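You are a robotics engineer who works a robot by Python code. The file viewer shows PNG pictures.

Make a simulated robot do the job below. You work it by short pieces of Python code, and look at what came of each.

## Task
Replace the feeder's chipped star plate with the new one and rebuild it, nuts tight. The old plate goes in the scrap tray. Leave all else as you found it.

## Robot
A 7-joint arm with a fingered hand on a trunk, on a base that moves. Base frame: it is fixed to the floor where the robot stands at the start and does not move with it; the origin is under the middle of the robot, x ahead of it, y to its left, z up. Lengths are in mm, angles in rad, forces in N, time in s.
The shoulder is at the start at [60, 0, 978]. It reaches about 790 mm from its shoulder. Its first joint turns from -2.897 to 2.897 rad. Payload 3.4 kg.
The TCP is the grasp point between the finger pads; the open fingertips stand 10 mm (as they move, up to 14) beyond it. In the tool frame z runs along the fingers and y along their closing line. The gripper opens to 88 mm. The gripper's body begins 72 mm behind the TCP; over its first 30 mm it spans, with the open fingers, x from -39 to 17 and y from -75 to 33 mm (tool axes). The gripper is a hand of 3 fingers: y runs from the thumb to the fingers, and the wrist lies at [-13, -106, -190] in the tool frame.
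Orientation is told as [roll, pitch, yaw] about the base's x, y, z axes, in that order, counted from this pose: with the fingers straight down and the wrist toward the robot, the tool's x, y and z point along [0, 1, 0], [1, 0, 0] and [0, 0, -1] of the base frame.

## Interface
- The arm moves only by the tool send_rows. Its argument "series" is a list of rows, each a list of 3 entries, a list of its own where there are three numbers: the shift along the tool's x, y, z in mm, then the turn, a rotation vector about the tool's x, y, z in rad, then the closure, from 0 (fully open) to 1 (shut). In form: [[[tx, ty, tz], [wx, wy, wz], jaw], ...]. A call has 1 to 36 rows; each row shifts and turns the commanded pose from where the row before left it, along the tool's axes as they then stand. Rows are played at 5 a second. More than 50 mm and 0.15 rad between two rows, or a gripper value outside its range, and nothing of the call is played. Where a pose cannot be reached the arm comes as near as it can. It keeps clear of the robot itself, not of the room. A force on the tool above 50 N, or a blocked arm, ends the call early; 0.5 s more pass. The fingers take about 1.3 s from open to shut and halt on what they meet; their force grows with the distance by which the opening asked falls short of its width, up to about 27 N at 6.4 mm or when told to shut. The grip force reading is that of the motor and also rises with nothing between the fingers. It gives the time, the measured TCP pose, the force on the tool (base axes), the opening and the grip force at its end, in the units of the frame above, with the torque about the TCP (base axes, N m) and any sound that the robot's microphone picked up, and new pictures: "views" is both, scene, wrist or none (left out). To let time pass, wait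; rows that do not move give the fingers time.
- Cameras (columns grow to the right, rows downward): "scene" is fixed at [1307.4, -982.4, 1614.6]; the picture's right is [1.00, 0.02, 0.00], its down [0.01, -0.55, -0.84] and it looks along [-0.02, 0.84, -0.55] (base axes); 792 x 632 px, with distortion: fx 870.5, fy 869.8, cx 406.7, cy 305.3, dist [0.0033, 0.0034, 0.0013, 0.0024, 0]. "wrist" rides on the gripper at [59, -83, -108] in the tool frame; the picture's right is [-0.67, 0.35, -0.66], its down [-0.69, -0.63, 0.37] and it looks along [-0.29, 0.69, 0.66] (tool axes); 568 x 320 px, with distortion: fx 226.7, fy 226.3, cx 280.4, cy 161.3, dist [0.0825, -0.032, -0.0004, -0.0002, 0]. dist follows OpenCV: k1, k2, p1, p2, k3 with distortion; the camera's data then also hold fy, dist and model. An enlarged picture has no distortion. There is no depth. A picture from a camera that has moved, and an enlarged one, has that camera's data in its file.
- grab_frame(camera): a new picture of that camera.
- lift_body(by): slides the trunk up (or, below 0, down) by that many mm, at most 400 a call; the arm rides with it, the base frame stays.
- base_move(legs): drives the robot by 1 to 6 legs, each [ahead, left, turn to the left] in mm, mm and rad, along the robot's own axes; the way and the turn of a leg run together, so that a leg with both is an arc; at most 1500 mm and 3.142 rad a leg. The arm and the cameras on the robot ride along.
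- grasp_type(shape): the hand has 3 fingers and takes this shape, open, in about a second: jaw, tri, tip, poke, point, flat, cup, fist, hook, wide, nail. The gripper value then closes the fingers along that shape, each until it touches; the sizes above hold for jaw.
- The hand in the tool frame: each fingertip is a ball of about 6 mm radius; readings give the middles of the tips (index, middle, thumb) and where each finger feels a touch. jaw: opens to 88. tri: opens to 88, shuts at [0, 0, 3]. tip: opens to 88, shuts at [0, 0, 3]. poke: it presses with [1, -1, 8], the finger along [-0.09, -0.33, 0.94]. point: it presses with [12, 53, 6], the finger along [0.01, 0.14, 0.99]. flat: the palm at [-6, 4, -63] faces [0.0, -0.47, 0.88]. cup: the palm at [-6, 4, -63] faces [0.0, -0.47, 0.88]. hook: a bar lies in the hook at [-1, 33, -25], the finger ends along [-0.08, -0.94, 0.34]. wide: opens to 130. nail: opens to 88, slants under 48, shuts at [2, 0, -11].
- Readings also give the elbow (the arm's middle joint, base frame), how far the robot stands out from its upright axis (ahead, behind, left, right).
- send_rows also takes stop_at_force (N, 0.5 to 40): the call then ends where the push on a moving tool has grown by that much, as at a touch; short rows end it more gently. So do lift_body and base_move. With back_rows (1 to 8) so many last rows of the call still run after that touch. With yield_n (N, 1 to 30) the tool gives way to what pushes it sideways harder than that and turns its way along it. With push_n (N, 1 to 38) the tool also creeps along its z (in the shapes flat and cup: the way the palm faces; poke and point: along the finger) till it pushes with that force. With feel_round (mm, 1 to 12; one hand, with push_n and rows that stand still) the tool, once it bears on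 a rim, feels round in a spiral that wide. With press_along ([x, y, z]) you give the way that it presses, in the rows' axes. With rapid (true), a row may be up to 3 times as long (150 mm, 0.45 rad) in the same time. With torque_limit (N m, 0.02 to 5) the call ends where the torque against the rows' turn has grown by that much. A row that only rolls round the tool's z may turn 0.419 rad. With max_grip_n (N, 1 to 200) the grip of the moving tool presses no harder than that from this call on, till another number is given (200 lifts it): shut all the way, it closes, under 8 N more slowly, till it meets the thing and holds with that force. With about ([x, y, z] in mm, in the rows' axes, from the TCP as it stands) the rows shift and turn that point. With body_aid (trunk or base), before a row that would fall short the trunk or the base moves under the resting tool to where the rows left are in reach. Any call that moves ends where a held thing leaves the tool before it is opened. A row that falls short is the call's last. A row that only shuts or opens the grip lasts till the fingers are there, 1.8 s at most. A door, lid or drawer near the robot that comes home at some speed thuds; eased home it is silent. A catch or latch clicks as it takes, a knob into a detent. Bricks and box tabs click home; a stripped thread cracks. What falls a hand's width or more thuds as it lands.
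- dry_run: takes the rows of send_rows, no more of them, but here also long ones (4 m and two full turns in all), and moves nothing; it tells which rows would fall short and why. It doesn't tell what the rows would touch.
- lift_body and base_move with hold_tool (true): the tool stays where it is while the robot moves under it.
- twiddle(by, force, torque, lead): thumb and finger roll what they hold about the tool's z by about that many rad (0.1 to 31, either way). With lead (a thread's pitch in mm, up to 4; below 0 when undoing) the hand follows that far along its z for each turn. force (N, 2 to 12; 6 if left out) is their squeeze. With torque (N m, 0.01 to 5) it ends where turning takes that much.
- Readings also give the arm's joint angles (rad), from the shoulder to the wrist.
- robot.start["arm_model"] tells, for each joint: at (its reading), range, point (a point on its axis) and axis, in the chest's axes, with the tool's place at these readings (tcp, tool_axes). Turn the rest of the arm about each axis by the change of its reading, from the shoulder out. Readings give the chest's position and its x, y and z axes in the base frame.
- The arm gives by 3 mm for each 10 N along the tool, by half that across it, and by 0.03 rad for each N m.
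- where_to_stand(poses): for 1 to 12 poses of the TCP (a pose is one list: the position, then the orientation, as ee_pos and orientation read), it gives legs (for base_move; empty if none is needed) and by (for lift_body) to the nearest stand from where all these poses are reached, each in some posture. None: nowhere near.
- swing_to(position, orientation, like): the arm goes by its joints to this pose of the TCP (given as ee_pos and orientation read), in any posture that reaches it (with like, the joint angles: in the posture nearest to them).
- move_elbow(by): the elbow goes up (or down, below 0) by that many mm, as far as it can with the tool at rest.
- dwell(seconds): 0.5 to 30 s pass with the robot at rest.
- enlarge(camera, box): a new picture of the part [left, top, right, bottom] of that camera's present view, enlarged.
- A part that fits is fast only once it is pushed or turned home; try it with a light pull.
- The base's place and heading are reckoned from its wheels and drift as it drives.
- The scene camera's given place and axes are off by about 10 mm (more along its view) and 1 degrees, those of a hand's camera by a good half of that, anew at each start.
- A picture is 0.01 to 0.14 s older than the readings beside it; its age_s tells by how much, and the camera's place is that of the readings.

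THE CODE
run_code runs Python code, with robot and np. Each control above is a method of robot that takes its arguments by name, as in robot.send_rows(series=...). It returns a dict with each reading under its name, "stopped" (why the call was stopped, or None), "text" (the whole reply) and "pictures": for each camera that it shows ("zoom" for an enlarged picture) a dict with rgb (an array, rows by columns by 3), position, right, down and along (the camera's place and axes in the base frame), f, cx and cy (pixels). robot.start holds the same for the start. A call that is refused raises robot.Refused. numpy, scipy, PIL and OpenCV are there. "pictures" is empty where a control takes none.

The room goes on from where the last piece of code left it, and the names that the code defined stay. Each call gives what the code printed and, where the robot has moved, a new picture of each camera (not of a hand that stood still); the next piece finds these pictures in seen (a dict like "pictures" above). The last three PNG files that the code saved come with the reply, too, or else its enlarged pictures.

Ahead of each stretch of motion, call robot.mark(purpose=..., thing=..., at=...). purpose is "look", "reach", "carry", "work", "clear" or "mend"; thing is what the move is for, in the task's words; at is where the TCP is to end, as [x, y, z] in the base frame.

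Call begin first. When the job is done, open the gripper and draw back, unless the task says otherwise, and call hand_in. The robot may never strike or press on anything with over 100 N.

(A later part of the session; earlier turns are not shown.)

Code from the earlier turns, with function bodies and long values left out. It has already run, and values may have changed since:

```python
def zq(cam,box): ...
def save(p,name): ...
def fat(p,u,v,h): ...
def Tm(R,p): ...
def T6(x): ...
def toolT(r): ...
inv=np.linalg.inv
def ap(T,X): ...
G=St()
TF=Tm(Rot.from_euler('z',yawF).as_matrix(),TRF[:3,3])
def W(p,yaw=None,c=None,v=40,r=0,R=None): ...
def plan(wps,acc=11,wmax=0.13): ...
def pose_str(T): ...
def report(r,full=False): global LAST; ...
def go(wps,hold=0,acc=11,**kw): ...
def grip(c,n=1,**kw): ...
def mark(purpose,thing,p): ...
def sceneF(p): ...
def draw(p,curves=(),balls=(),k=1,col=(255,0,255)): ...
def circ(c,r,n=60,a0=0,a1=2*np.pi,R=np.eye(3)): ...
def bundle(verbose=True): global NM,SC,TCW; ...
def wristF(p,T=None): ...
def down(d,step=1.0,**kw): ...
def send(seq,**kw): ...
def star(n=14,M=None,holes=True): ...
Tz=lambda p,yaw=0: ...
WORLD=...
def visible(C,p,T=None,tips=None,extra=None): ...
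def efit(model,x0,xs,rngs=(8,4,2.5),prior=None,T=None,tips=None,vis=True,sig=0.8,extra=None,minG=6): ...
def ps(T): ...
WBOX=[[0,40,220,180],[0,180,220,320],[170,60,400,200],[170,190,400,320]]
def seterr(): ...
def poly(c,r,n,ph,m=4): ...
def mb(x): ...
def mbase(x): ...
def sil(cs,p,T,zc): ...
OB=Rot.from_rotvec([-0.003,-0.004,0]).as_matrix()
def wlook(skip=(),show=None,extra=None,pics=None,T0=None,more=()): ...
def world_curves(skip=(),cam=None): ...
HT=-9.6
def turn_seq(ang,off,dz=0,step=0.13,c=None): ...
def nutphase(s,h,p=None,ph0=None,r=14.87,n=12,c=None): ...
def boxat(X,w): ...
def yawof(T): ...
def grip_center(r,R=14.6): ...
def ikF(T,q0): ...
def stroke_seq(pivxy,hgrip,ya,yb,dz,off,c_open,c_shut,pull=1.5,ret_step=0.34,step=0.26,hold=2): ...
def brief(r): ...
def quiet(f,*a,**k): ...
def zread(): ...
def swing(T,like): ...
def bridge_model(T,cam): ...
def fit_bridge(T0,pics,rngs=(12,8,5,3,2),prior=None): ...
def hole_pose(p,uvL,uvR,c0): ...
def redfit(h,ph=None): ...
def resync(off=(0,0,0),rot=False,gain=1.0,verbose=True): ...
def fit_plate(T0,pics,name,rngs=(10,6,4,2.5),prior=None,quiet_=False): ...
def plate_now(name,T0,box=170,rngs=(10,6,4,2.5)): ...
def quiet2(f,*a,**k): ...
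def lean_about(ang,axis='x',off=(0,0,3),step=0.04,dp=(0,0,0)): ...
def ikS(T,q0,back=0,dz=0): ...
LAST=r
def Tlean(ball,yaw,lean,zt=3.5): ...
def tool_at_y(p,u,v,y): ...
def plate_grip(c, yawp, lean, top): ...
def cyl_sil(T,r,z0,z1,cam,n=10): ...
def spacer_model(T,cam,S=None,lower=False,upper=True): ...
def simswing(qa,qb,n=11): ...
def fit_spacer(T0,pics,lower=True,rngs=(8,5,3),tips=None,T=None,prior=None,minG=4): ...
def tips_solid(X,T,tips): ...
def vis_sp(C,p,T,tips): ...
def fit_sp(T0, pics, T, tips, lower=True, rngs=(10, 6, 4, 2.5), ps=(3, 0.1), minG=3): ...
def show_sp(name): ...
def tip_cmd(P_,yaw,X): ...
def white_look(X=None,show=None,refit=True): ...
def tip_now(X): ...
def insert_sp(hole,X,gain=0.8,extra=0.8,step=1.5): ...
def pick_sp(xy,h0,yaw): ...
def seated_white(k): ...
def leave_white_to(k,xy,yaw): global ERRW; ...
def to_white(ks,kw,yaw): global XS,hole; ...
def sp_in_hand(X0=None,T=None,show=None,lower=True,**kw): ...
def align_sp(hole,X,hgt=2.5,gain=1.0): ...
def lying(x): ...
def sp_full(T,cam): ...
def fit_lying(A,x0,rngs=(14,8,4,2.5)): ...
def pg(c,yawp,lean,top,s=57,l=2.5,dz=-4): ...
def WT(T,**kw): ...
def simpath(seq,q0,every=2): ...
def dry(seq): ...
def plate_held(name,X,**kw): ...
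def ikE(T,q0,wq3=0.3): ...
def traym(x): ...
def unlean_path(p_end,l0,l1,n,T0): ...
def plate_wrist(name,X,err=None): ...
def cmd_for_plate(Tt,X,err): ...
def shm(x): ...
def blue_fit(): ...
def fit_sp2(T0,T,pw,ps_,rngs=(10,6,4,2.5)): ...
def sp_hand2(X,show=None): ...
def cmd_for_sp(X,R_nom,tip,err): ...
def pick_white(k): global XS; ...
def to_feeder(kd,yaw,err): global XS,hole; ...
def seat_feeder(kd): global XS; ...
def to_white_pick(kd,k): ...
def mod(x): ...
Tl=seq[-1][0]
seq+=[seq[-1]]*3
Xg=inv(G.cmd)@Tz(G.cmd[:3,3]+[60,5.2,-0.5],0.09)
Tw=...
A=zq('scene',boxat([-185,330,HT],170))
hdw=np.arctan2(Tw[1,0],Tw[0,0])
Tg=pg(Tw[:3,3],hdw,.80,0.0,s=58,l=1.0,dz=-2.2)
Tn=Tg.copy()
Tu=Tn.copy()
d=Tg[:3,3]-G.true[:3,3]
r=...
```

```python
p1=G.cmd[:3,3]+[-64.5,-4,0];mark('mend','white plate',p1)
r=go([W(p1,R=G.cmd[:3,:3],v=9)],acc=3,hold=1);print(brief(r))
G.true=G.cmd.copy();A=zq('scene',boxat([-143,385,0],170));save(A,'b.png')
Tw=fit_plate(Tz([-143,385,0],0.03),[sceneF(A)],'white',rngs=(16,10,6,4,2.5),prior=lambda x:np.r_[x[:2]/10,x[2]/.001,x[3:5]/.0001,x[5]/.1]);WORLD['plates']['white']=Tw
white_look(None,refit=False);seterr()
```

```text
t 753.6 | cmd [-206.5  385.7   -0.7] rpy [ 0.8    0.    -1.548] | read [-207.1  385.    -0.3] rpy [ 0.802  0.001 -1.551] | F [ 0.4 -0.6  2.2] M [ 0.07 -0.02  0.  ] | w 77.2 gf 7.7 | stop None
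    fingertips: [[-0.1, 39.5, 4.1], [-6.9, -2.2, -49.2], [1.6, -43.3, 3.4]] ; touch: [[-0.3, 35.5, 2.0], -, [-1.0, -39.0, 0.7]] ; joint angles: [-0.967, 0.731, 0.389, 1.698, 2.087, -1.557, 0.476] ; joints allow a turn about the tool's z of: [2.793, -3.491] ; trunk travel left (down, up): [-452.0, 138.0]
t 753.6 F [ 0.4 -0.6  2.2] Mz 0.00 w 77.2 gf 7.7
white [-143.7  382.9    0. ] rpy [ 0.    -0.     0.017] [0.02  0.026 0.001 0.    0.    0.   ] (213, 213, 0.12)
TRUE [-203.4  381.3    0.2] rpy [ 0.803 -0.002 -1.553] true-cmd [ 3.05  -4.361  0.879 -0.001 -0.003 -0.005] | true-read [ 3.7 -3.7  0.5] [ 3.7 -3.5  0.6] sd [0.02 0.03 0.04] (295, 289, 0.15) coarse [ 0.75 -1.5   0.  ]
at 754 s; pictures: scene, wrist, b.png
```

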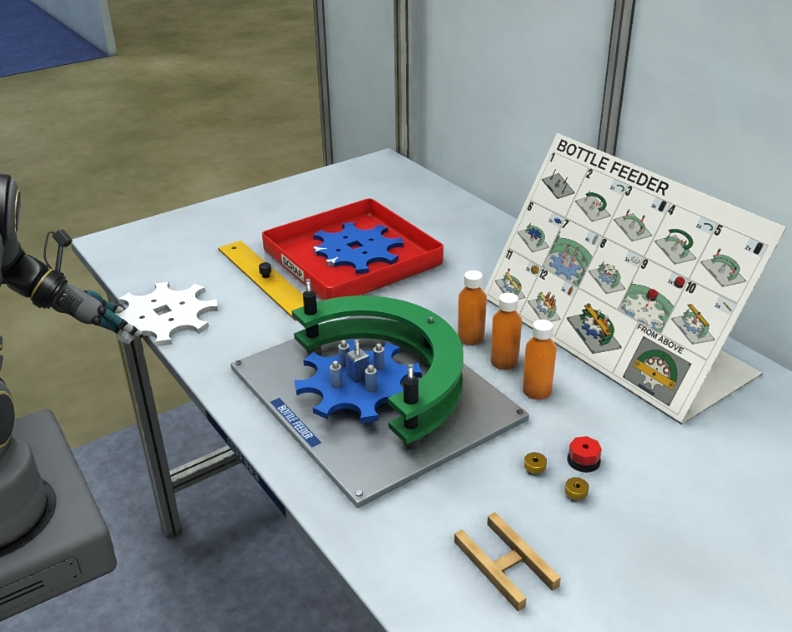

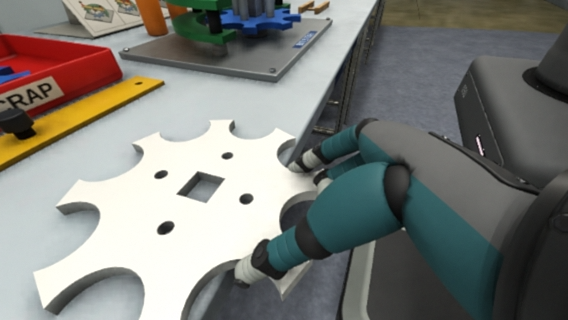

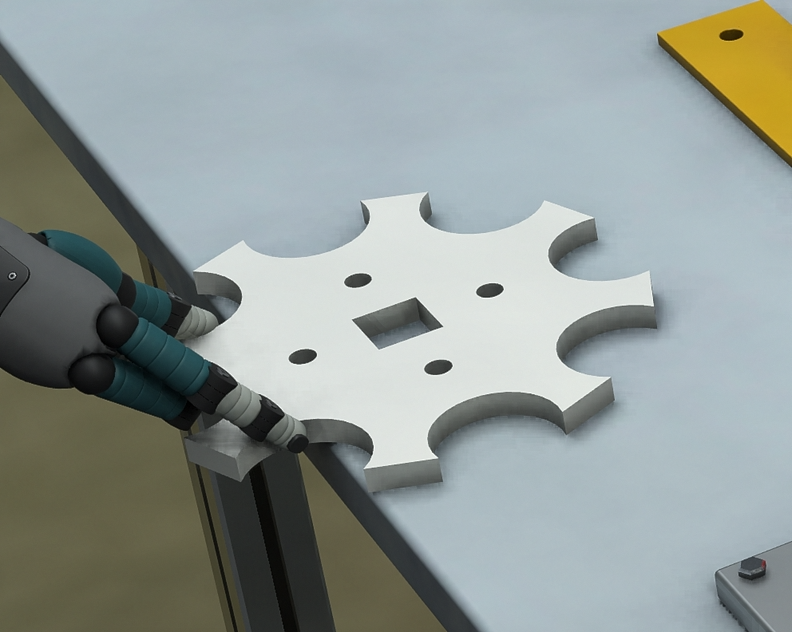

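```python
r=robot.grasp_type(shape='tip');G.c=0;report(r)
A=zq('scene',boxat([-143,385,0],170))
Tw=fit_plate(Tw,[sceneF(A)],'white',rngs=(10,6,4,2.5),prior=lambda x:np.r_[x[:2]/10,x[2]/.001,x[3:5]/.0001,x[5]/.1]);WORLD['plates']['white']=Tw
hdw=np.arctan2(Tw[1,0],Tw[0,0])
Tg=pg(Tw[:3,3],hdw,.75,0.0,s=57.3,l=1.5,dz=-5.1)
Tn=Tg.copy();Tn[:3,3]-=G.err
r=go([WT(Tn,v=2)],acc=3,hold=1,stop_at_force=2.5);print(brief(r))
white_look(None,refit=False);seterr();d=Tg[:3,3]-G.true[:3,3];print('miss',d.round(1))
if np.abs(d[:2]).max()<1.8 and abs(d[2])<0.9 and not r['stopped']:
    r=grip(0.35,max_grip_n=200);print(brief(r))
    XP=plate_wrist('white',inv(G.true)@Tw)
save(zq('scene',boxat([-143,385,0],170)),'b.png')
```

```text
t 754.5 | cmd [-206.5  385.7   -0.7] rpy [ 0.8    0.    -1.548] | read [-207.9  385.2   -0.6] rpy [ 0.803  0.001 -1.549] | F [0.6 0.  0.1] M [-0.    0.01 -0.03] | w 77.9 gf 0.0 | stop None
    fingertips: [[0.9, 43.9, 3.2], [-6.9, -2.2, -49.2], [1.3, -46.7, 2.1]] ; joint angles: [-0.969, 0.733, 0.389, 1.696, 2.087, -1.557, 0.475] ; trunk travel left (down, up): [-452.0, 138.0]
white [-143.8  383.     0. ] rpy [ 0.    -0.     0.021] [0.02  0.026 0.001 0.    0.    0.   ] (211, 211, 0.11)
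t 756.5 | cmd [-206.5  384.6   -3.4] rpy [ 0.75  0.   -1.55] | read [-208.3  382.7   -4.7] rpy [ 0.751  0.002 -1.549] | F [ 0.3 -0.8  0.7] M [-0.02 -0.02 -0.01] | w 83.5 gf 0.0 | stop None
    fingertips: [[0.0, 49.7, 1.7], [-6.4, -2.7, -40.6], [0.8, -49.5, 0.6]] ; joint angles: [-0.944, 0.726, 0.403, 1.695, 2.112, -1.545, 0.428] ; joints allow a turn about the tool's z of: [2.793, -3.316] ; trunk travel left (down, up): [-452.0, 138.0]
t 756.5 F [ 0.3 -0.8  0.7] Mz -0.01 w 83.5 gf 0.0
TRUE [-204.4  379.5   -3.3] rpy [ 0.751 -0.004 -1.547] true-cmd [ 2.088 -5.127  0.141 -0.003 -0.001  0.003] | true-read [ 3.8 -3.2  1.4] [ 2.7 -3.3  0.6] sd [0.02 0.03 0.05] (284, 279, 0.16) coarse [0. 0. 0.]
miss [1.  0.8 0.7]
t 757.6 | cmd [-206.5  384.6   -3.4] rpy [ 0.75  0.   -1.55] | read [-208.6  384.8   -3.2] rpy [ 0.75  -0.002 -1.547] | F [0.5 0.6 1.1] M [ 0.06 -0.02  0.02] | w 73.5 gf 26.7 | stop None
    mean force: [0.15, 0.07, 0.55] ; fingertips: [[-0.2, 38.0, 5.5], [-6.7, -3.6, -45.0], [0.1, -38.5, 2.9]] ; touch: [[0.3, 37.5, -1.2], -, [0.5, -38.5, -0.2]] ; joint angles: [-0.944, 0.726, 0.403, 1.693, 2.112, -1.546, 0.426] ; joints allow a turn about the tool's z of: [2.793, -3.316] ; trunk travel left (down, up): [-452.0, 138.0]
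t 757.6 F [ 0.2 -0.   0.6] Mz 0.02 w 73.5 gf 26.7
white [-144.6  381.3   -0.5] rpy [-0.    -0.005  0.037] [0.024 0.019 0.031 0.    0.    0.   ] (303, 303, 0.11)
   in hand [45.5 -0.3 38.9] top-TCP 2.8
at 758 s; pictures: scene, wrist, b.png
```

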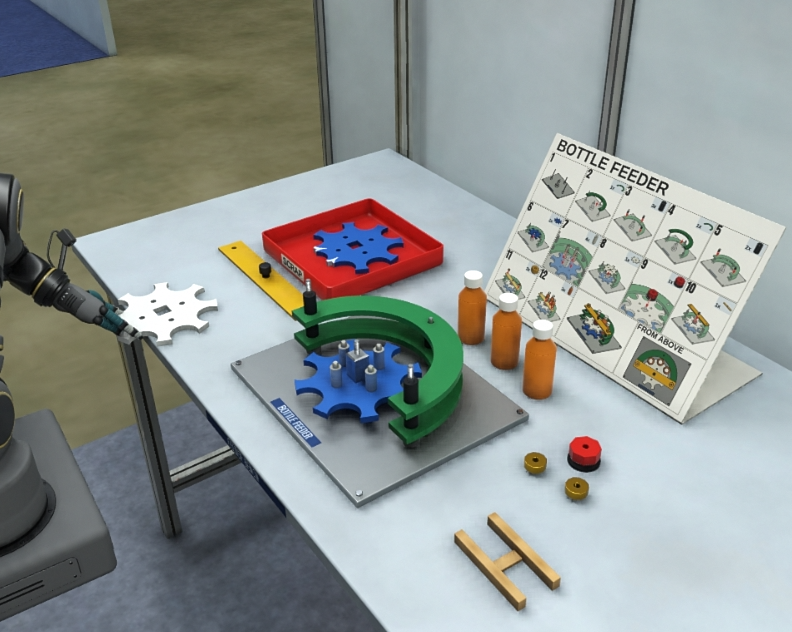

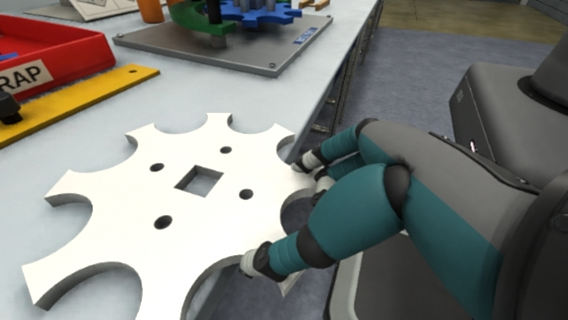

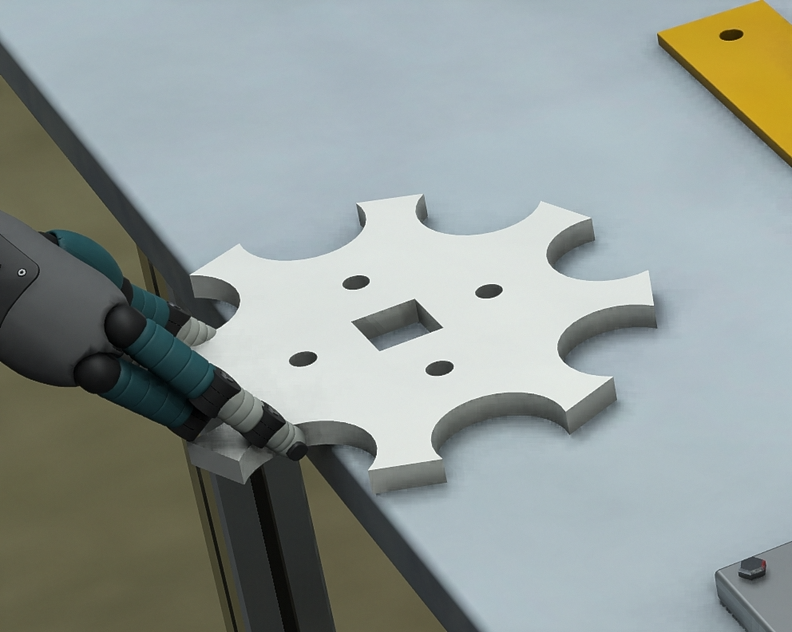

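```python
save(zq('wrist',[200,225,320,293]),'a.png');save(zq('wrist',[250,130,370,198]),'b.png');save(zq('scene',[95,295,165,351]),'c.png')
```

```text
at 758 s; pictures: a.png, b.png, c.png
```

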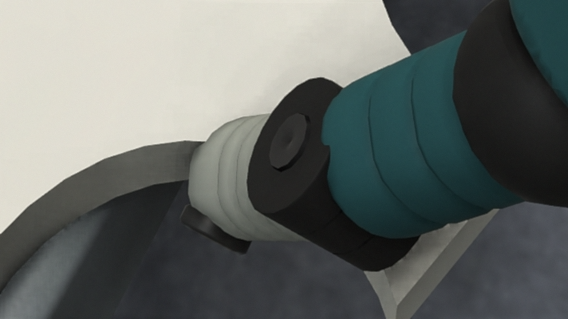

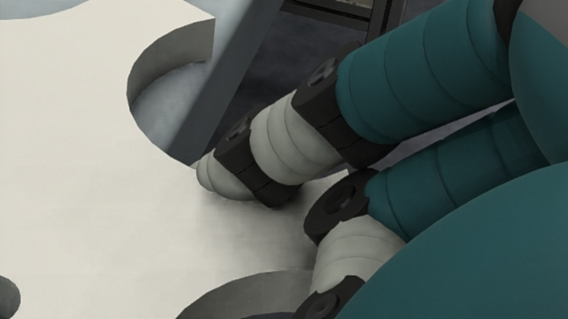

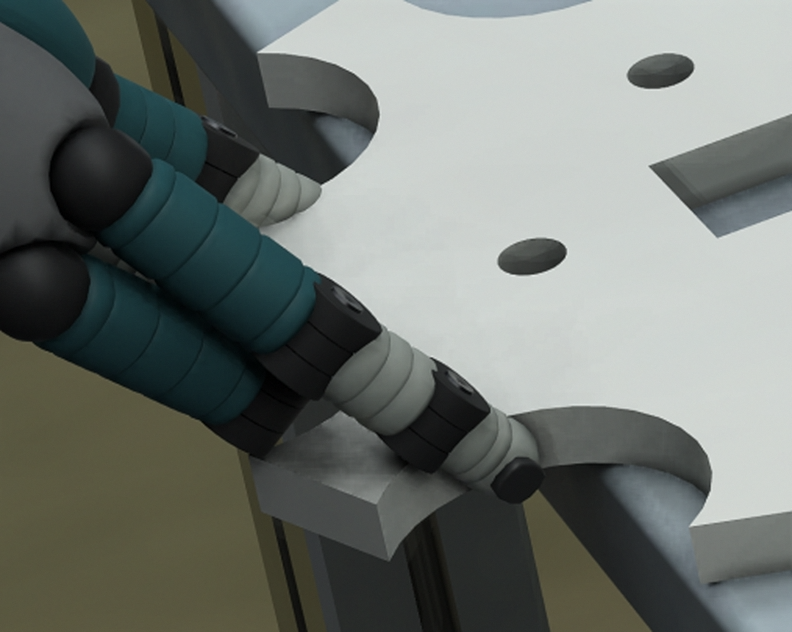

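```python
mark('carry','white plate',[-59,0,75])
seq=lean_about(0.21,'y_tool',off=(0,0,3.5),dp=(0,0,5.0))
Tl=seq[-1][0]
for da,k in ((0,1.5),(1,4),(4,7),(9,9),(14,10),(17,10)):
    T=Tl.copy();T[:3,3]+=[da,0,k];seq.append((T,G.c))
seq+=[seq[-1]]*3
r=send(seq);print(brief(r))
Xg=inv(G.cmd)@Tz(G.cmd[:3,3]+[60,2,0.3],0.03)
XP=plate_wrist('white',Xg)
save(zq('scene',boxat([-130,380,10],170)),'b.png')
```

```text
t 760.9 | cmd [-190.   384.6   11. ] rpy [ 0.96  0.   -1.55] | read [-190.7  385.2   11.9] rpy [ 0.959 -0.001 -1.546] | F [ 0.2  1.  -0.7] M [-0.01  0.11  0.01] | w 72.4 gf 27.0 | stop None
    mean force: [0.1, -0.12, -1.58] ; fingertips: [[-0.4, 37.9, 4.3], [-7.1, -1.7, -49.5], [-0.4, -39.1, 2.7]] ; touch: [[-0.8, 36.8, -0.8], [-14.6, 23.7, -22.4], [-1.1, -37.6, 1.1]] ; joint angles: [-1.009, 0.752, 0.339, 1.696, 1.995, -1.585, 0.583] ; joints allow a turn about the tool's z of: [2.443, -6.283] ; trunk travel left (down, up): [-452.0, 138.0]
t 760.9 F [ 0.  -0.2 -1.6] Mz 0.01 w 72.4 gf 27.0
white [-129.1  381.3   13.9] rpy [ 0.002 -0.023  0.039] [0.033 0.022 0.033 0.    0.    0.   ] (311, 309, 0.17)
   in hand [35.8 -0.3 46.8] top-TCP 2.7
at 761 s; pictures: scene, wrist, b.png
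```

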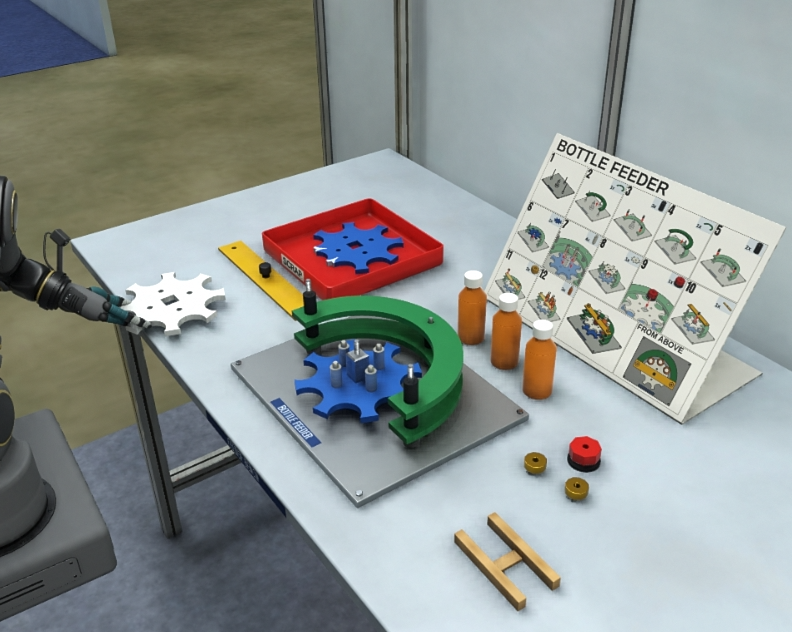

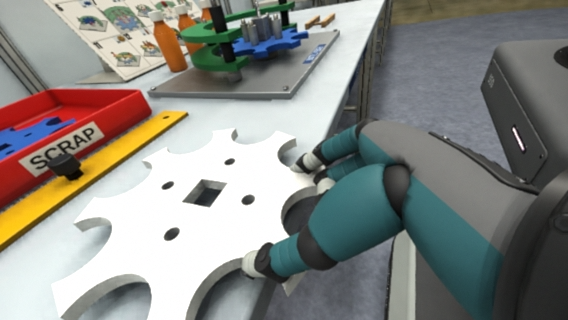

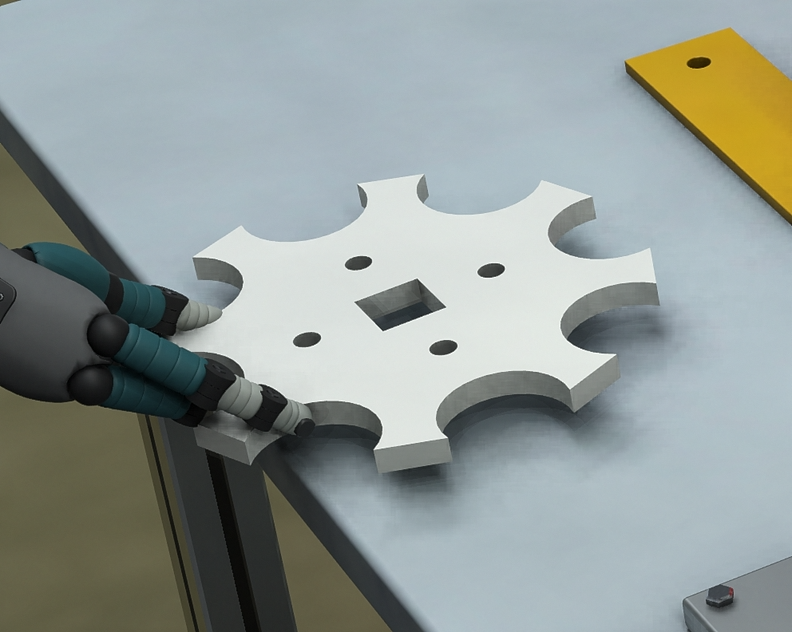

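```python
e0=np.array([1.0,0,0.5])
Tc=cmd_for_plate(Tz([0,0,121],-0.01)@T6(np.array([0,0,0,0,-0.025,0])),XP,e0);print(pose_str(Tc))
p0=G.cmd[:3,3].copy()
seq=plan([W([p0[0]+65,p0[1]-20,172],R=G.cmd[:3,:3],v=24,r=60),W([Tc[0,3],Tc[1,3],172],R=Tc[:3,:3],v=24,r=28),WT(Tc,v=14)],acc=4.5);print(len(seq))
q=simpath(seq,LAST['joint angles'],5)
r=send(seq+[seq[-1]]*2);print(brief(r))
if not r['stopped']:
    G.err=e0.copy();XP=plate_held('white',XP);seterr();save(G.A,'b.png')
```

```text
[-59.9   1.1 117.7] rpy [ 0.962 -0.002 -1.599]
30
0 [-189.  384.   13.] [-1.01  0.75  0.34  1.69  1.99 -1.59  0.58] dq 0.01 e 0.0 [-391.  253.  315.]
5 [-160.  376.   84.] [-0.94  0.58  0.34  1.68  2.   -1.61  0.39] dq 0.06 e 0.0 [-399.  222.  346.]
10 [-118.  323.  171.] [-0.8   0.33  0.3   1.73  2.   -1.56  0.14] dq 0.06 e 0.0 [-420.  169.  382.]
15 [-96. 205. 172.] [-0.63  0.06  0.18  2.07  1.95 -1.29  0.09] dq 0.06 e 0.0 [-460.  114.  405.]
20 [-75.  88. 172.] [-0.46 -0.11 -0.    2.25  1.81 -1.01  0.01] dq 0.06 e 0.0 [-492.   84.  409.]
25 [-60.   2. 152.] [-0.32 -0.09 -0.16  2.31  1.6  -0.77  0.06] dq 0.06 e 0.0 [-486.   79.  409.]
29 [-60.   1. 118.] [-0.32 -0.01 -0.16  2.35  1.47 -0.76  0.24] dq 0.01 e 0.0 [-465.   85.  407.]
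t 767.3 | cmd [-59.9   1.1 117.7] rpy [ 0.962 -0.002 -1.599] | read [-60.9   1.8 118.8] rpy [ 0.962  0.001 -1.6  ] | F [ 0.  -0.5 -2.5] M [-0.    0.1   0.01] | w 72.8 gf 26.8 | stop None
    mean force: [0.3, 0.18, -1.89] ; fingertips: [[-0.4, 37.9, 4.3], [-7.1, -1.7, -49.5], [-1.7, -38.6, 3.0]] ; touch: [[-2.0, 38.3, -1.7], [-13.6, 22.5, -22.2], [-0.8, -37.3, -0.5]] ; joint angles: [-0.271, -0.017, -0.115, 2.358, 1.475, -0.764, 0.243] ; joints allow a turn about the tool's z of: [1.047, -0.698] ; trunk travel left (down, up): [-452.0, 138.0]
t 767.3 F [ 0.3 -0.  -1.9] Mz 0.01 w 72.8 gf 26.8
white [ -1.9  -1.9 118.9] rpy [ 0.005  0.006 -0.019] [0.02  0.014 0.018 0.    0.    0.   ] (514, 447, 0.3)
   hand [-60.6   0.2 118.2] rpy [ 0.965 -0.002 -1.6  ] true-cmd [-0.7 -0.9  0.6] in hand [34.   0.4 47.8]
at 767 s; pictures: scene, wrist, b.png
```

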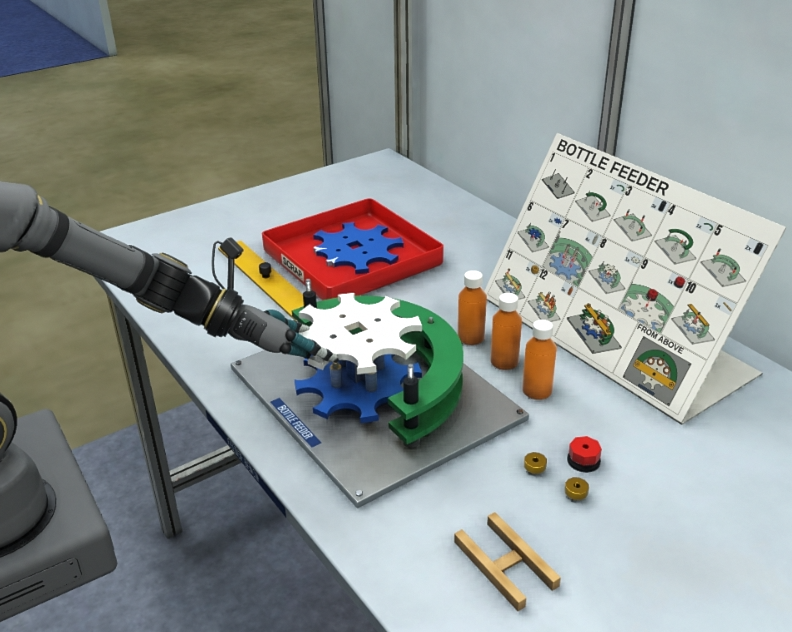

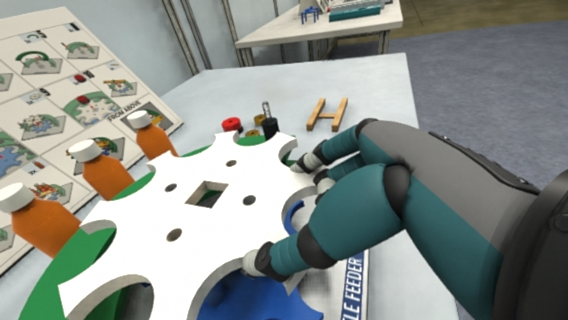

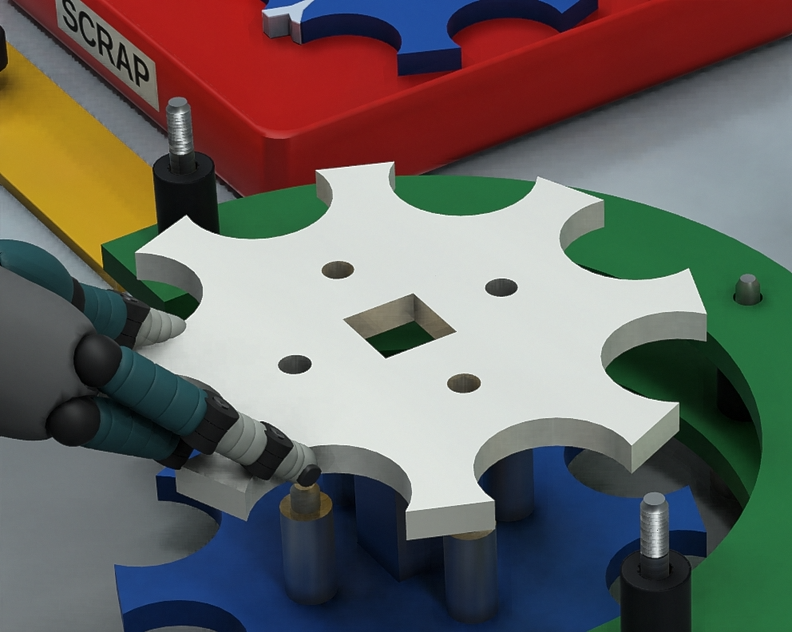

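```python
TGT=np.array([-0.3,0.35]);YT=-0.010
Tc=cmd_for_plate(Tz([*TGT,86.5],YT),XP,G.err);print(pose_str(Tc))
Tu=Tc.copy();Tu[2,3]+=20
r=go([WT(Tu,v=6,r=5),WT(Tc,v=6)],acc=3,hold=2);print(brief(r))
XP=plate_held('white',XP);seterr();save(G.A,'b.png')
```

```text
[-58.2   2.8  84.8] rpy [ 0.969 -0.007 -1.59 ]
t 769.4 | cmd [-58.2   2.8  84.8] rpy [ 0.969 -0.007 -1.59 ] | read [-59.5   1.9  83.1] rpy [ 0.968 -0.005 -1.591] | F [-0.1 -0.1 -1.7] M [-0.    0.06  0.04] | w 72.8 gf 26.9 | stop None
    mean force: [0.36, 0.09, -1.66] ; fingertips: [[-0.4, 37.9, 4.3], [-7.1, -1.7, -49.5], [-1.7, -38.6, 3.0]] ; touch: [[-1.1, 38.2, -1.0], [-14.1, 22.2, -22.3], [-1.0, -36.7, -0.5]] ; joint angles: [-0.267, 0.093, -0.115, 2.381, 1.33, -0.773, 0.44] ; joints allow a turn about the tool's z of: [1.222, -0.873] ; trunk travel left (down, up): [-452.0, 138.0]
t 769.4 F [ 0.3 -0.1 -1.7] Mz 0.04 w 72.8 gf 26.9
white [ 1.6  0.5 84.2] rpy [ 0.002  0.004 -0.015] [0.022 0.019 0.016 0.    0.    0.   ] (467, 400, 0.34)
   hand [-57.    1.6  82.6] rpy [ 0.972 -0.007 -1.591] true-cmd [ 1.2 -1.2 -2.2] in hand [34.4 -0.2 47.5]
at 769 s; pictures: scene, wrist, b.png
```

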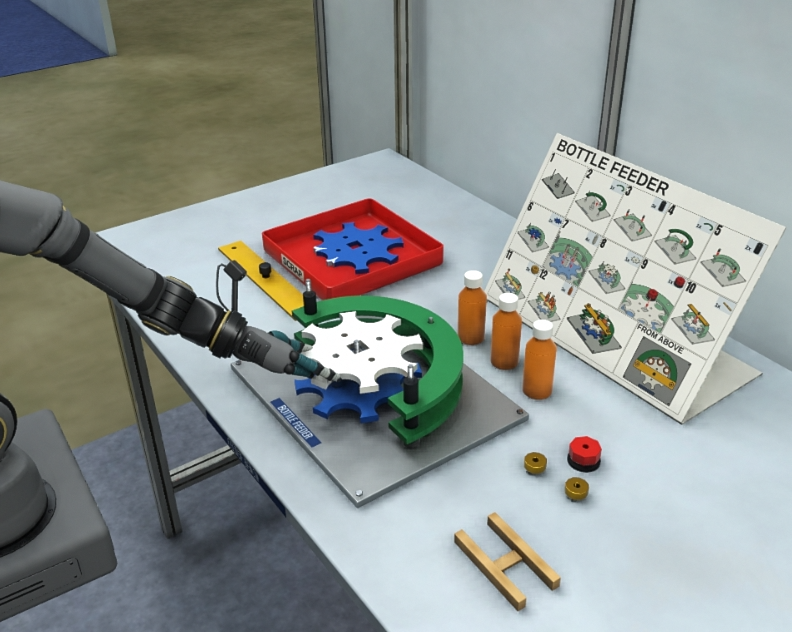

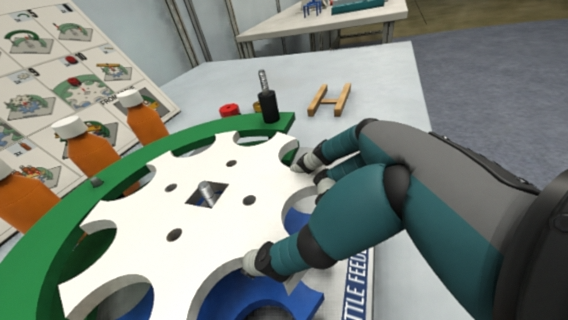

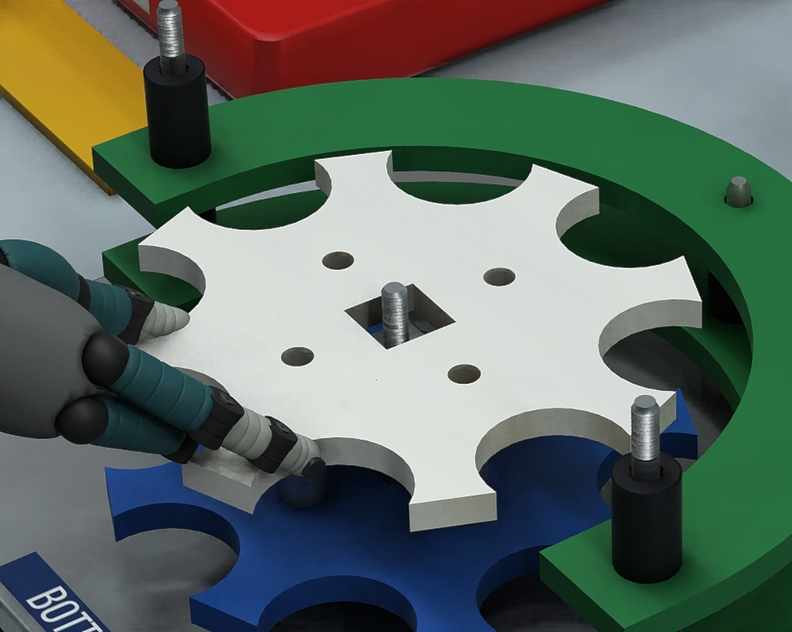

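```python
def joint_fit(name,X,show=None):
    """hand pose and plate pose together; the stud top is a close reference"""
    pics=[zq('wrist',b) for b in WBOX]+[zq('wrist',[150,155,270,223])];A=sceneF(zq('scene',boxat((G.true@X)[:3,3],170)))
    T0=G.true.copy();P0=T0@X;keep=WORLD['plates'][name];WORLD['plates'][name]=P0
    cw=world_curves(('bridge','old',name),(T0@TCW)[:3,3])+[circ([*STUD,95.5],2.9,16)];cp=star(16)
    st=[circ([*STUD,95.5],2.9,16)]
    vis_w=lambda cs,p,hand:[c[m] for c,m in ((c,visible(c,p,T0 if hand else G.true,LAST['fingertips'])) for c in cs) if m.sum()>2]
    def mod(x):
        T=T0@T6(x[:6]);Pp=P0@T6(x[6:]);cs=[ap(Pp,c) for c in cp]
        return [(wristF(p,T),cw+cs) for p in pics]+[(A,cs)]
    WORLD['plates'][name]=Tz([0,0,-2.0])@P0
    x,sd,q=efit(mod,np.zeros(12),[1,1,1,.005,.005,.005]*2,rngs=(8,5,3,2.5),T=T0,tips=LAST['fingertips'],prior=lambda x:np.r_[x[:3]/3,x[3:6]/.002,x[6:9]/3,x[9:]/.05])
    G.true=T0@T6(x[:6]);Pp=P0@T6(x[6:]);WORLD['plates'][name]=Pp
    print(name,ps(Pp),sd[6:9].round(2),q,'true-cmd',(G.true[:3,3]-G.cmd[:3,3]).round(1))
    if show:
        p=wristF(pics[-1],G.true);save(draw(p,st+[ap(Pp,c) for c in cp],k=2),show)
    return inv(G.true)@Pp
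A=zq('scene',boxat([0,0,90],132));pz=sceneF(A)
x,sd,q=efit(lambda x:[(pz,[circ([x[0],x[1],95.5],2.9,20)])],[0,0],[1,1],rngs=(4,2.5),vis=False,minG=3);print('stud',x.round(2),q);STUD=x
XP=joint_fit('white',XP,'a.png');seterr()
```

```text
stud [0.1  0.41] (18, 18, 0.1)
white [ 1.2 -0.3 84.9] rpy [ 0.     0.006 -0.014] [0.03 0.05 0.04] (852, 829, 0.2) true-cmd [ 0.7 -1.2 -0.4]
at 769 s; pictures: a.png
```

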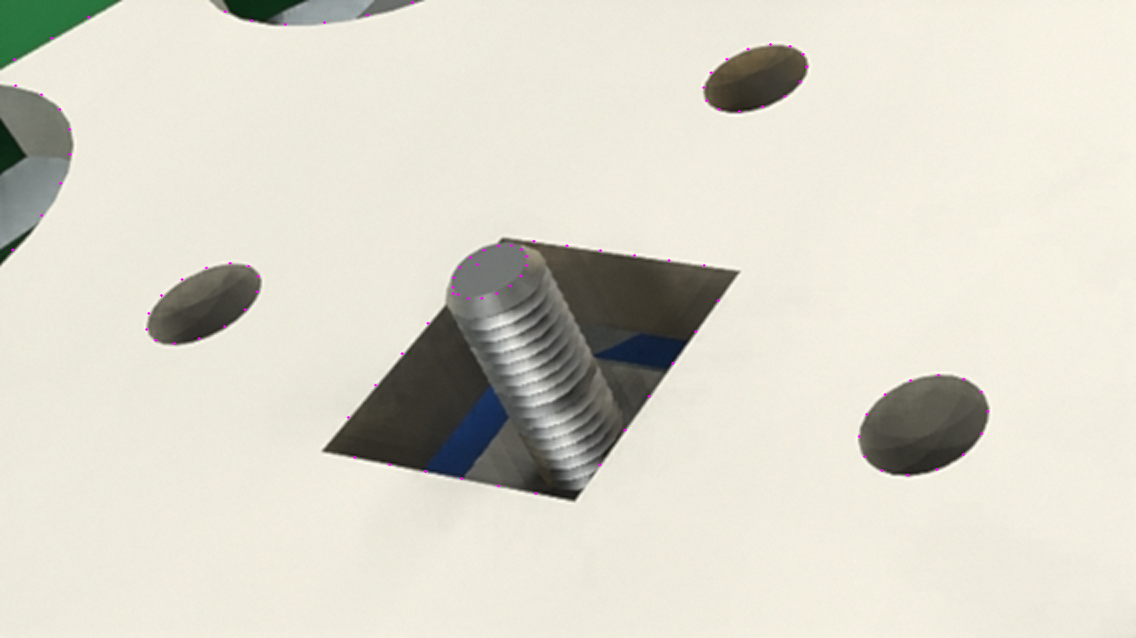

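```python
TGT=np.array([-0.15,0.35])
Tc=cmd_for_plate(Tz([*TGT,84.6],YT),XP,G.err);print(pose_str(Tc))
r=go([WT(Tc,v=1)],acc=2,hold=2);print(brief(r))
G.true=Tc.copy();G.true[:3,3]+=G.err;G.true[:3,:3]=OB@(inv(TF)@toolT(r))[:3,:3]
XP=joint_fit('white',XP);seterr()
```

```text
[-59.6   3.2  84.1] rpy [ 0.975 -0.008 -1.586]
t 770.5 | cmd [-59.6   3.2  84.1] rpy [ 0.975 -0.008 -1.586] | read [-59.8   2.3  83.8] rpy [ 0.972 -0.011 -1.584] | F [-0.   0.1 -1. ] M [ 0.    0.09 -0.01] | w 72.8 gf 26.8 | stop None
    mean force: [-0.19, -0.56, -1.74] ; fingertips: [[-0.4, 37.9, 4.3], [-7.1, -1.7, -49.5], [-1.7, -38.6, 3.0]] ; touch: [[-1.4, 38.3, -1.1], [-14.1, 22.0, -22.2], [-1.4, -37.0, 0.1]] ; joint angles: [-0.267, 0.089, -0.115, 2.391, 1.309, -0.777, 0.452] ; joints allow a turn about the tool's z of: [1.222, -0.698] ; trunk travel left (down, up): [-452.0, 138.0]
t 770.5 F [-0.5 -0.3 -1.7] Mz -0.01 w 72.8 gf 26.8
white [-0.2  0.5 85.7] rpy [-0.005  0.    -0.006] [0.03 0.04 0.03] (839, 833, 0.18) true-cmd [ 0.7 -1.3  0.7]
at 771 s; pictures: scene, wrist, 1134_zoom.png, 1135_zoom.png, 1136_zoom.png
```

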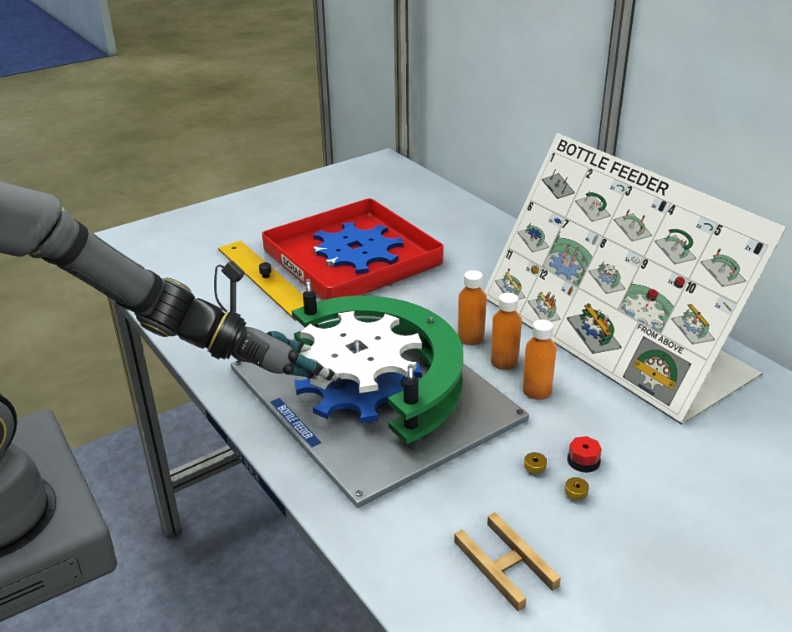

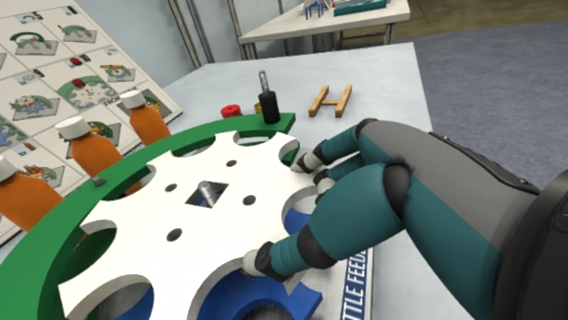

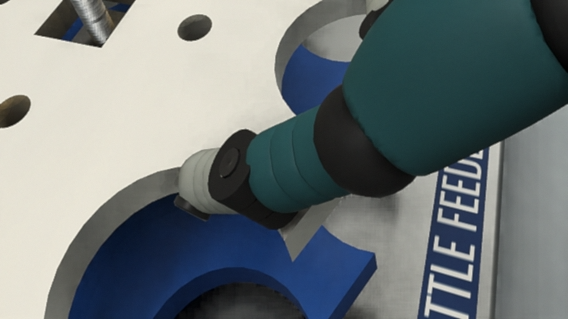

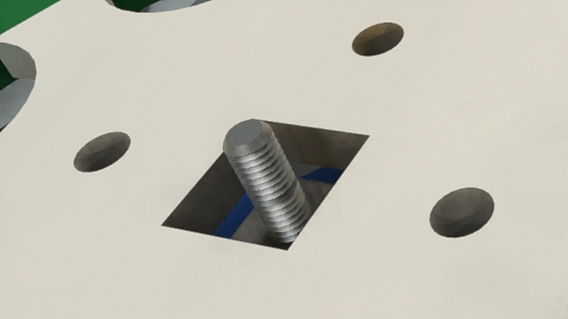

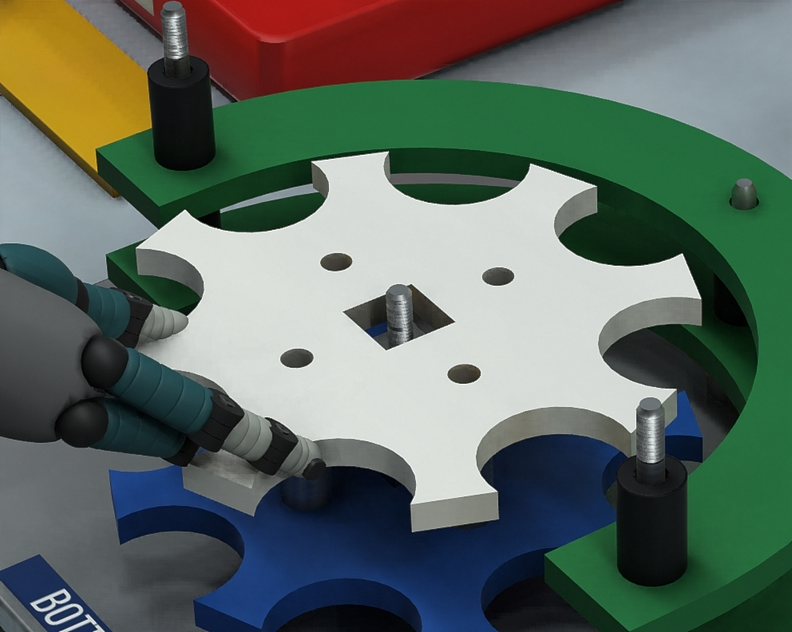

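```python
def jf(name):
    global XP
    G.true=G.cmd.copy();G.true[:3,3]+=G.err;G.true[:3,:3]=OB@(inv(TF)@toolT(LAST))[:3,:3]
    XP=plate_wrist(name,XP);XP=joint_fit(name,XP);seterr()
r=down(10.6,1.2,stop_at_force=2.3);print(brief(r))
jf('white');save(zq('scene',boxat([0,0,70],170)),'b.png')
```

```text
t 773.4 | cmd [-59.6   3.2  73.5] rpy [ 0.975 -0.008 -1.586] | read [-60.1   2.7  72.9] rpy [ 0.974 -0.011 -1.584] | F [-1.2  1.2  0.6] M [ 0.01  0.04 -0.01] | w 72.9 gf 26.4 | stop stopped in row 9: the force on the tool changed by as much as was asked; the commanded pose now lies on the row's line, as far along as the tool got
    fingertips: [[-0.4, 37.9, 4.3], [-7.1, -1.7, -49.5], [-1.7, -38.6, 3.0]] ; touch: [[-1.1, 38.0, -1.7], [-13.8, 22.5, -21.8], [-1.3, -37.4, 0.2]] ; joint angles: [-0.267, 0.126, -0.115, 2.395, 1.271, -0.785, 0.511] ; joints allow a turn about the tool's z of: [1.222, -0.873] ; trunk travel left (down, up): [-452.0, 138.0] ; stopped in row 9: the force on the tool changed by as much as was asked; the commanded pose now lies on the row's line, as far along as the tool got
t 773.4 F [-1.2  1.2  0.6] Mz -0.01 w 72.9 gf 26.4
white [-0.3  0.6 77.3] rpy [-0.01  -0.029 -0.003] [0.036 0.023 0.034 0.    0.    0.   ] (306, 303, 0.17)
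   in hand [35.3  0.5 46.9] top-TCP 3.1
white [-0.3  0.4 76.6] rpy [-0.008 -0.023 -0.006] [0.03 0.03 0.03] (855, 846, 0.18) true-cmd [ 0.7 -1.4  0.4]
at 773 s; pictures: scene, wrist, b.png
```

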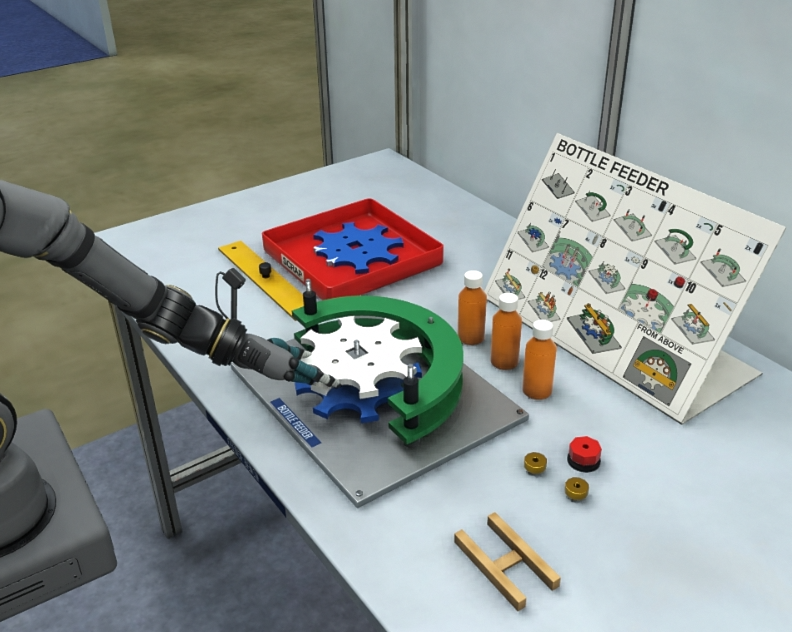

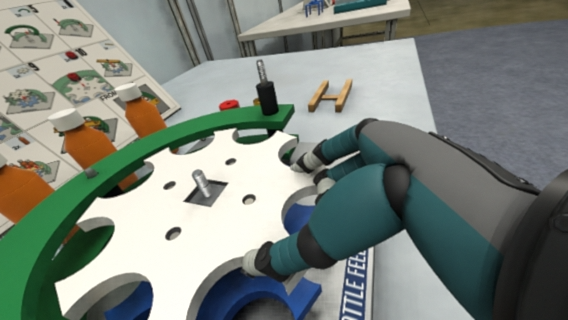

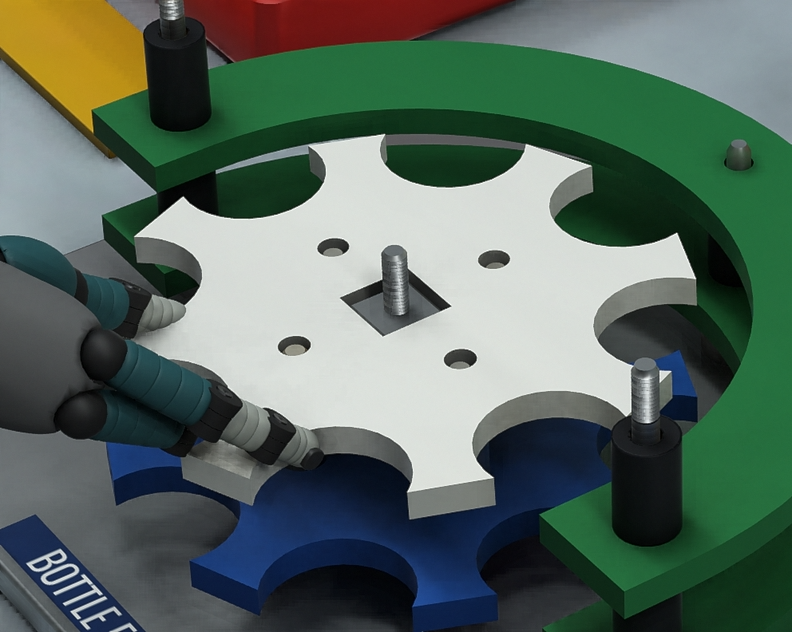

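```python
mark('clear','white plate',G.cmd[:3,3]+[-25,0,75])
seq=lean_about(-0.12,'y_tool',off=(0,0,3.5),dp=(0.1,0.1,0.6),step=0.04)
r=send(seq)
r=robot.grasp_type(shape='tip');G.c=0;report(r)
p0=G.cmd[:3,3].copy()
r=go([W(p0+[0,0,12],R=G.cmd[:3,:3],v=6),W(p0+[-20,0,85],R=G.cmd[:3,:3],v=25)],acc=6)
A=zq('scene',boxat([0,0,70],170));save(A,'b.png');G.true=G.cmd.copy()
Tw=fit_plate(Tz([0,0.3,75.6],-0.01),[sceneF(A)],'white',rngs=(6,4,2.5),prior=lambda x:np.r_[x[:2]/.15,x[2]/5,x[3:5]/.05,x[5]/.05]);WORLD['plates']['white']=Tw
Tw2=plate_now('white',Tw)
```

```text
t 774.5 | cmd [-59.2   3.3  74.5] rpy [ 0.855 -0.008 -1.586] | read [-60.4   2.5  73.7] rpy [ 0.858  0.    -1.587] | F [-1.1 -0.6  0.4] M [ 0.05  0.01 -0.05] | w 72.8 gf 26.8 | stop None
    fingertips: [[-1.0, 39.0, 3.5], [-7.1, -1.7, -49.5], [-1.7, -38.6, 3.0]] ; touch: [[-0.6, 37.7, -0.5], -, [-1.3, -36.7, 0.3]] ; joint angles: [-0.26, 0.101, -0.113, 2.334, 1.484, -0.728, 0.229] ; joints allow a turn about the tool's z of: [1.222, -6.283] ; trunk travel left (down, up): [-452.0, 138.0]
t 775.4 | cmd [-59.2   3.3  74.5] rpy [ 0.855 -0.008 -1.586] | read [-60.4   2.8  73.8] rpy [ 0.857 -0.004 -1.584] | F [0.5 0.1 0. ] M [-0.   -0.02  0.03] | w 78.7 gf 0.1 | stop None
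    fingertips: [[-1.3, 42.8, 4.1], [-7.1, -1.9, -47.3], [-0.9, -44.1, 3.1]] ; joint angles: [-0.26, 0.101, -0.113, 2.334, 1.484, -0.73, 0.229] ; trunk travel left (down, up): [-452.0, 138.0]
t 777.9 | cmd [-79.2   3.3 159.5] rpy [ 0.855 -0.008 -1.586] | read [-80.1   2.6 159.3] rpy [ 0.857 -0.004 -1.584] | F [ 0.2 -1.1  0. ] M [-0.01  0.03 -0.01] | w 85.7 gf 0.1 | stop None
    fingertips: [[-0.7, 47.8, 2.5], [-6.9, -2.9, -40.4], [-0.5, -50.2, 1.6]] ; joint angles: [-0.269, -0.185, -0.105, 2.313, 1.796, -0.784, -0.215] ; joints allow a turn about the tool's z of: [1.047, -0.698] ; trunk travel left (down, up): [-452.0, 138.0]
white [-0.   0.1 75.8] rpy [ 0.   -0.   -0.02] [0.072 0.119 0.102 0.    0.    0.   ] (222, 222, 0.12)
white [ 0.1  0.4 75.6] rpy [-0.001 -0.001 -0.02 ] [0.017 0.015 0.017 0.    0.    0.   ] (531, 531, 0.26)
   hand [-79.1   2.5 158.6] rpy [ 0.858 -0.007 -1.584] plate in hand [-11.    0.5 114.2] rel tilt [-0.654  0.685  1.456]
at 778 s; pictures: scene, wrist, b.png
```

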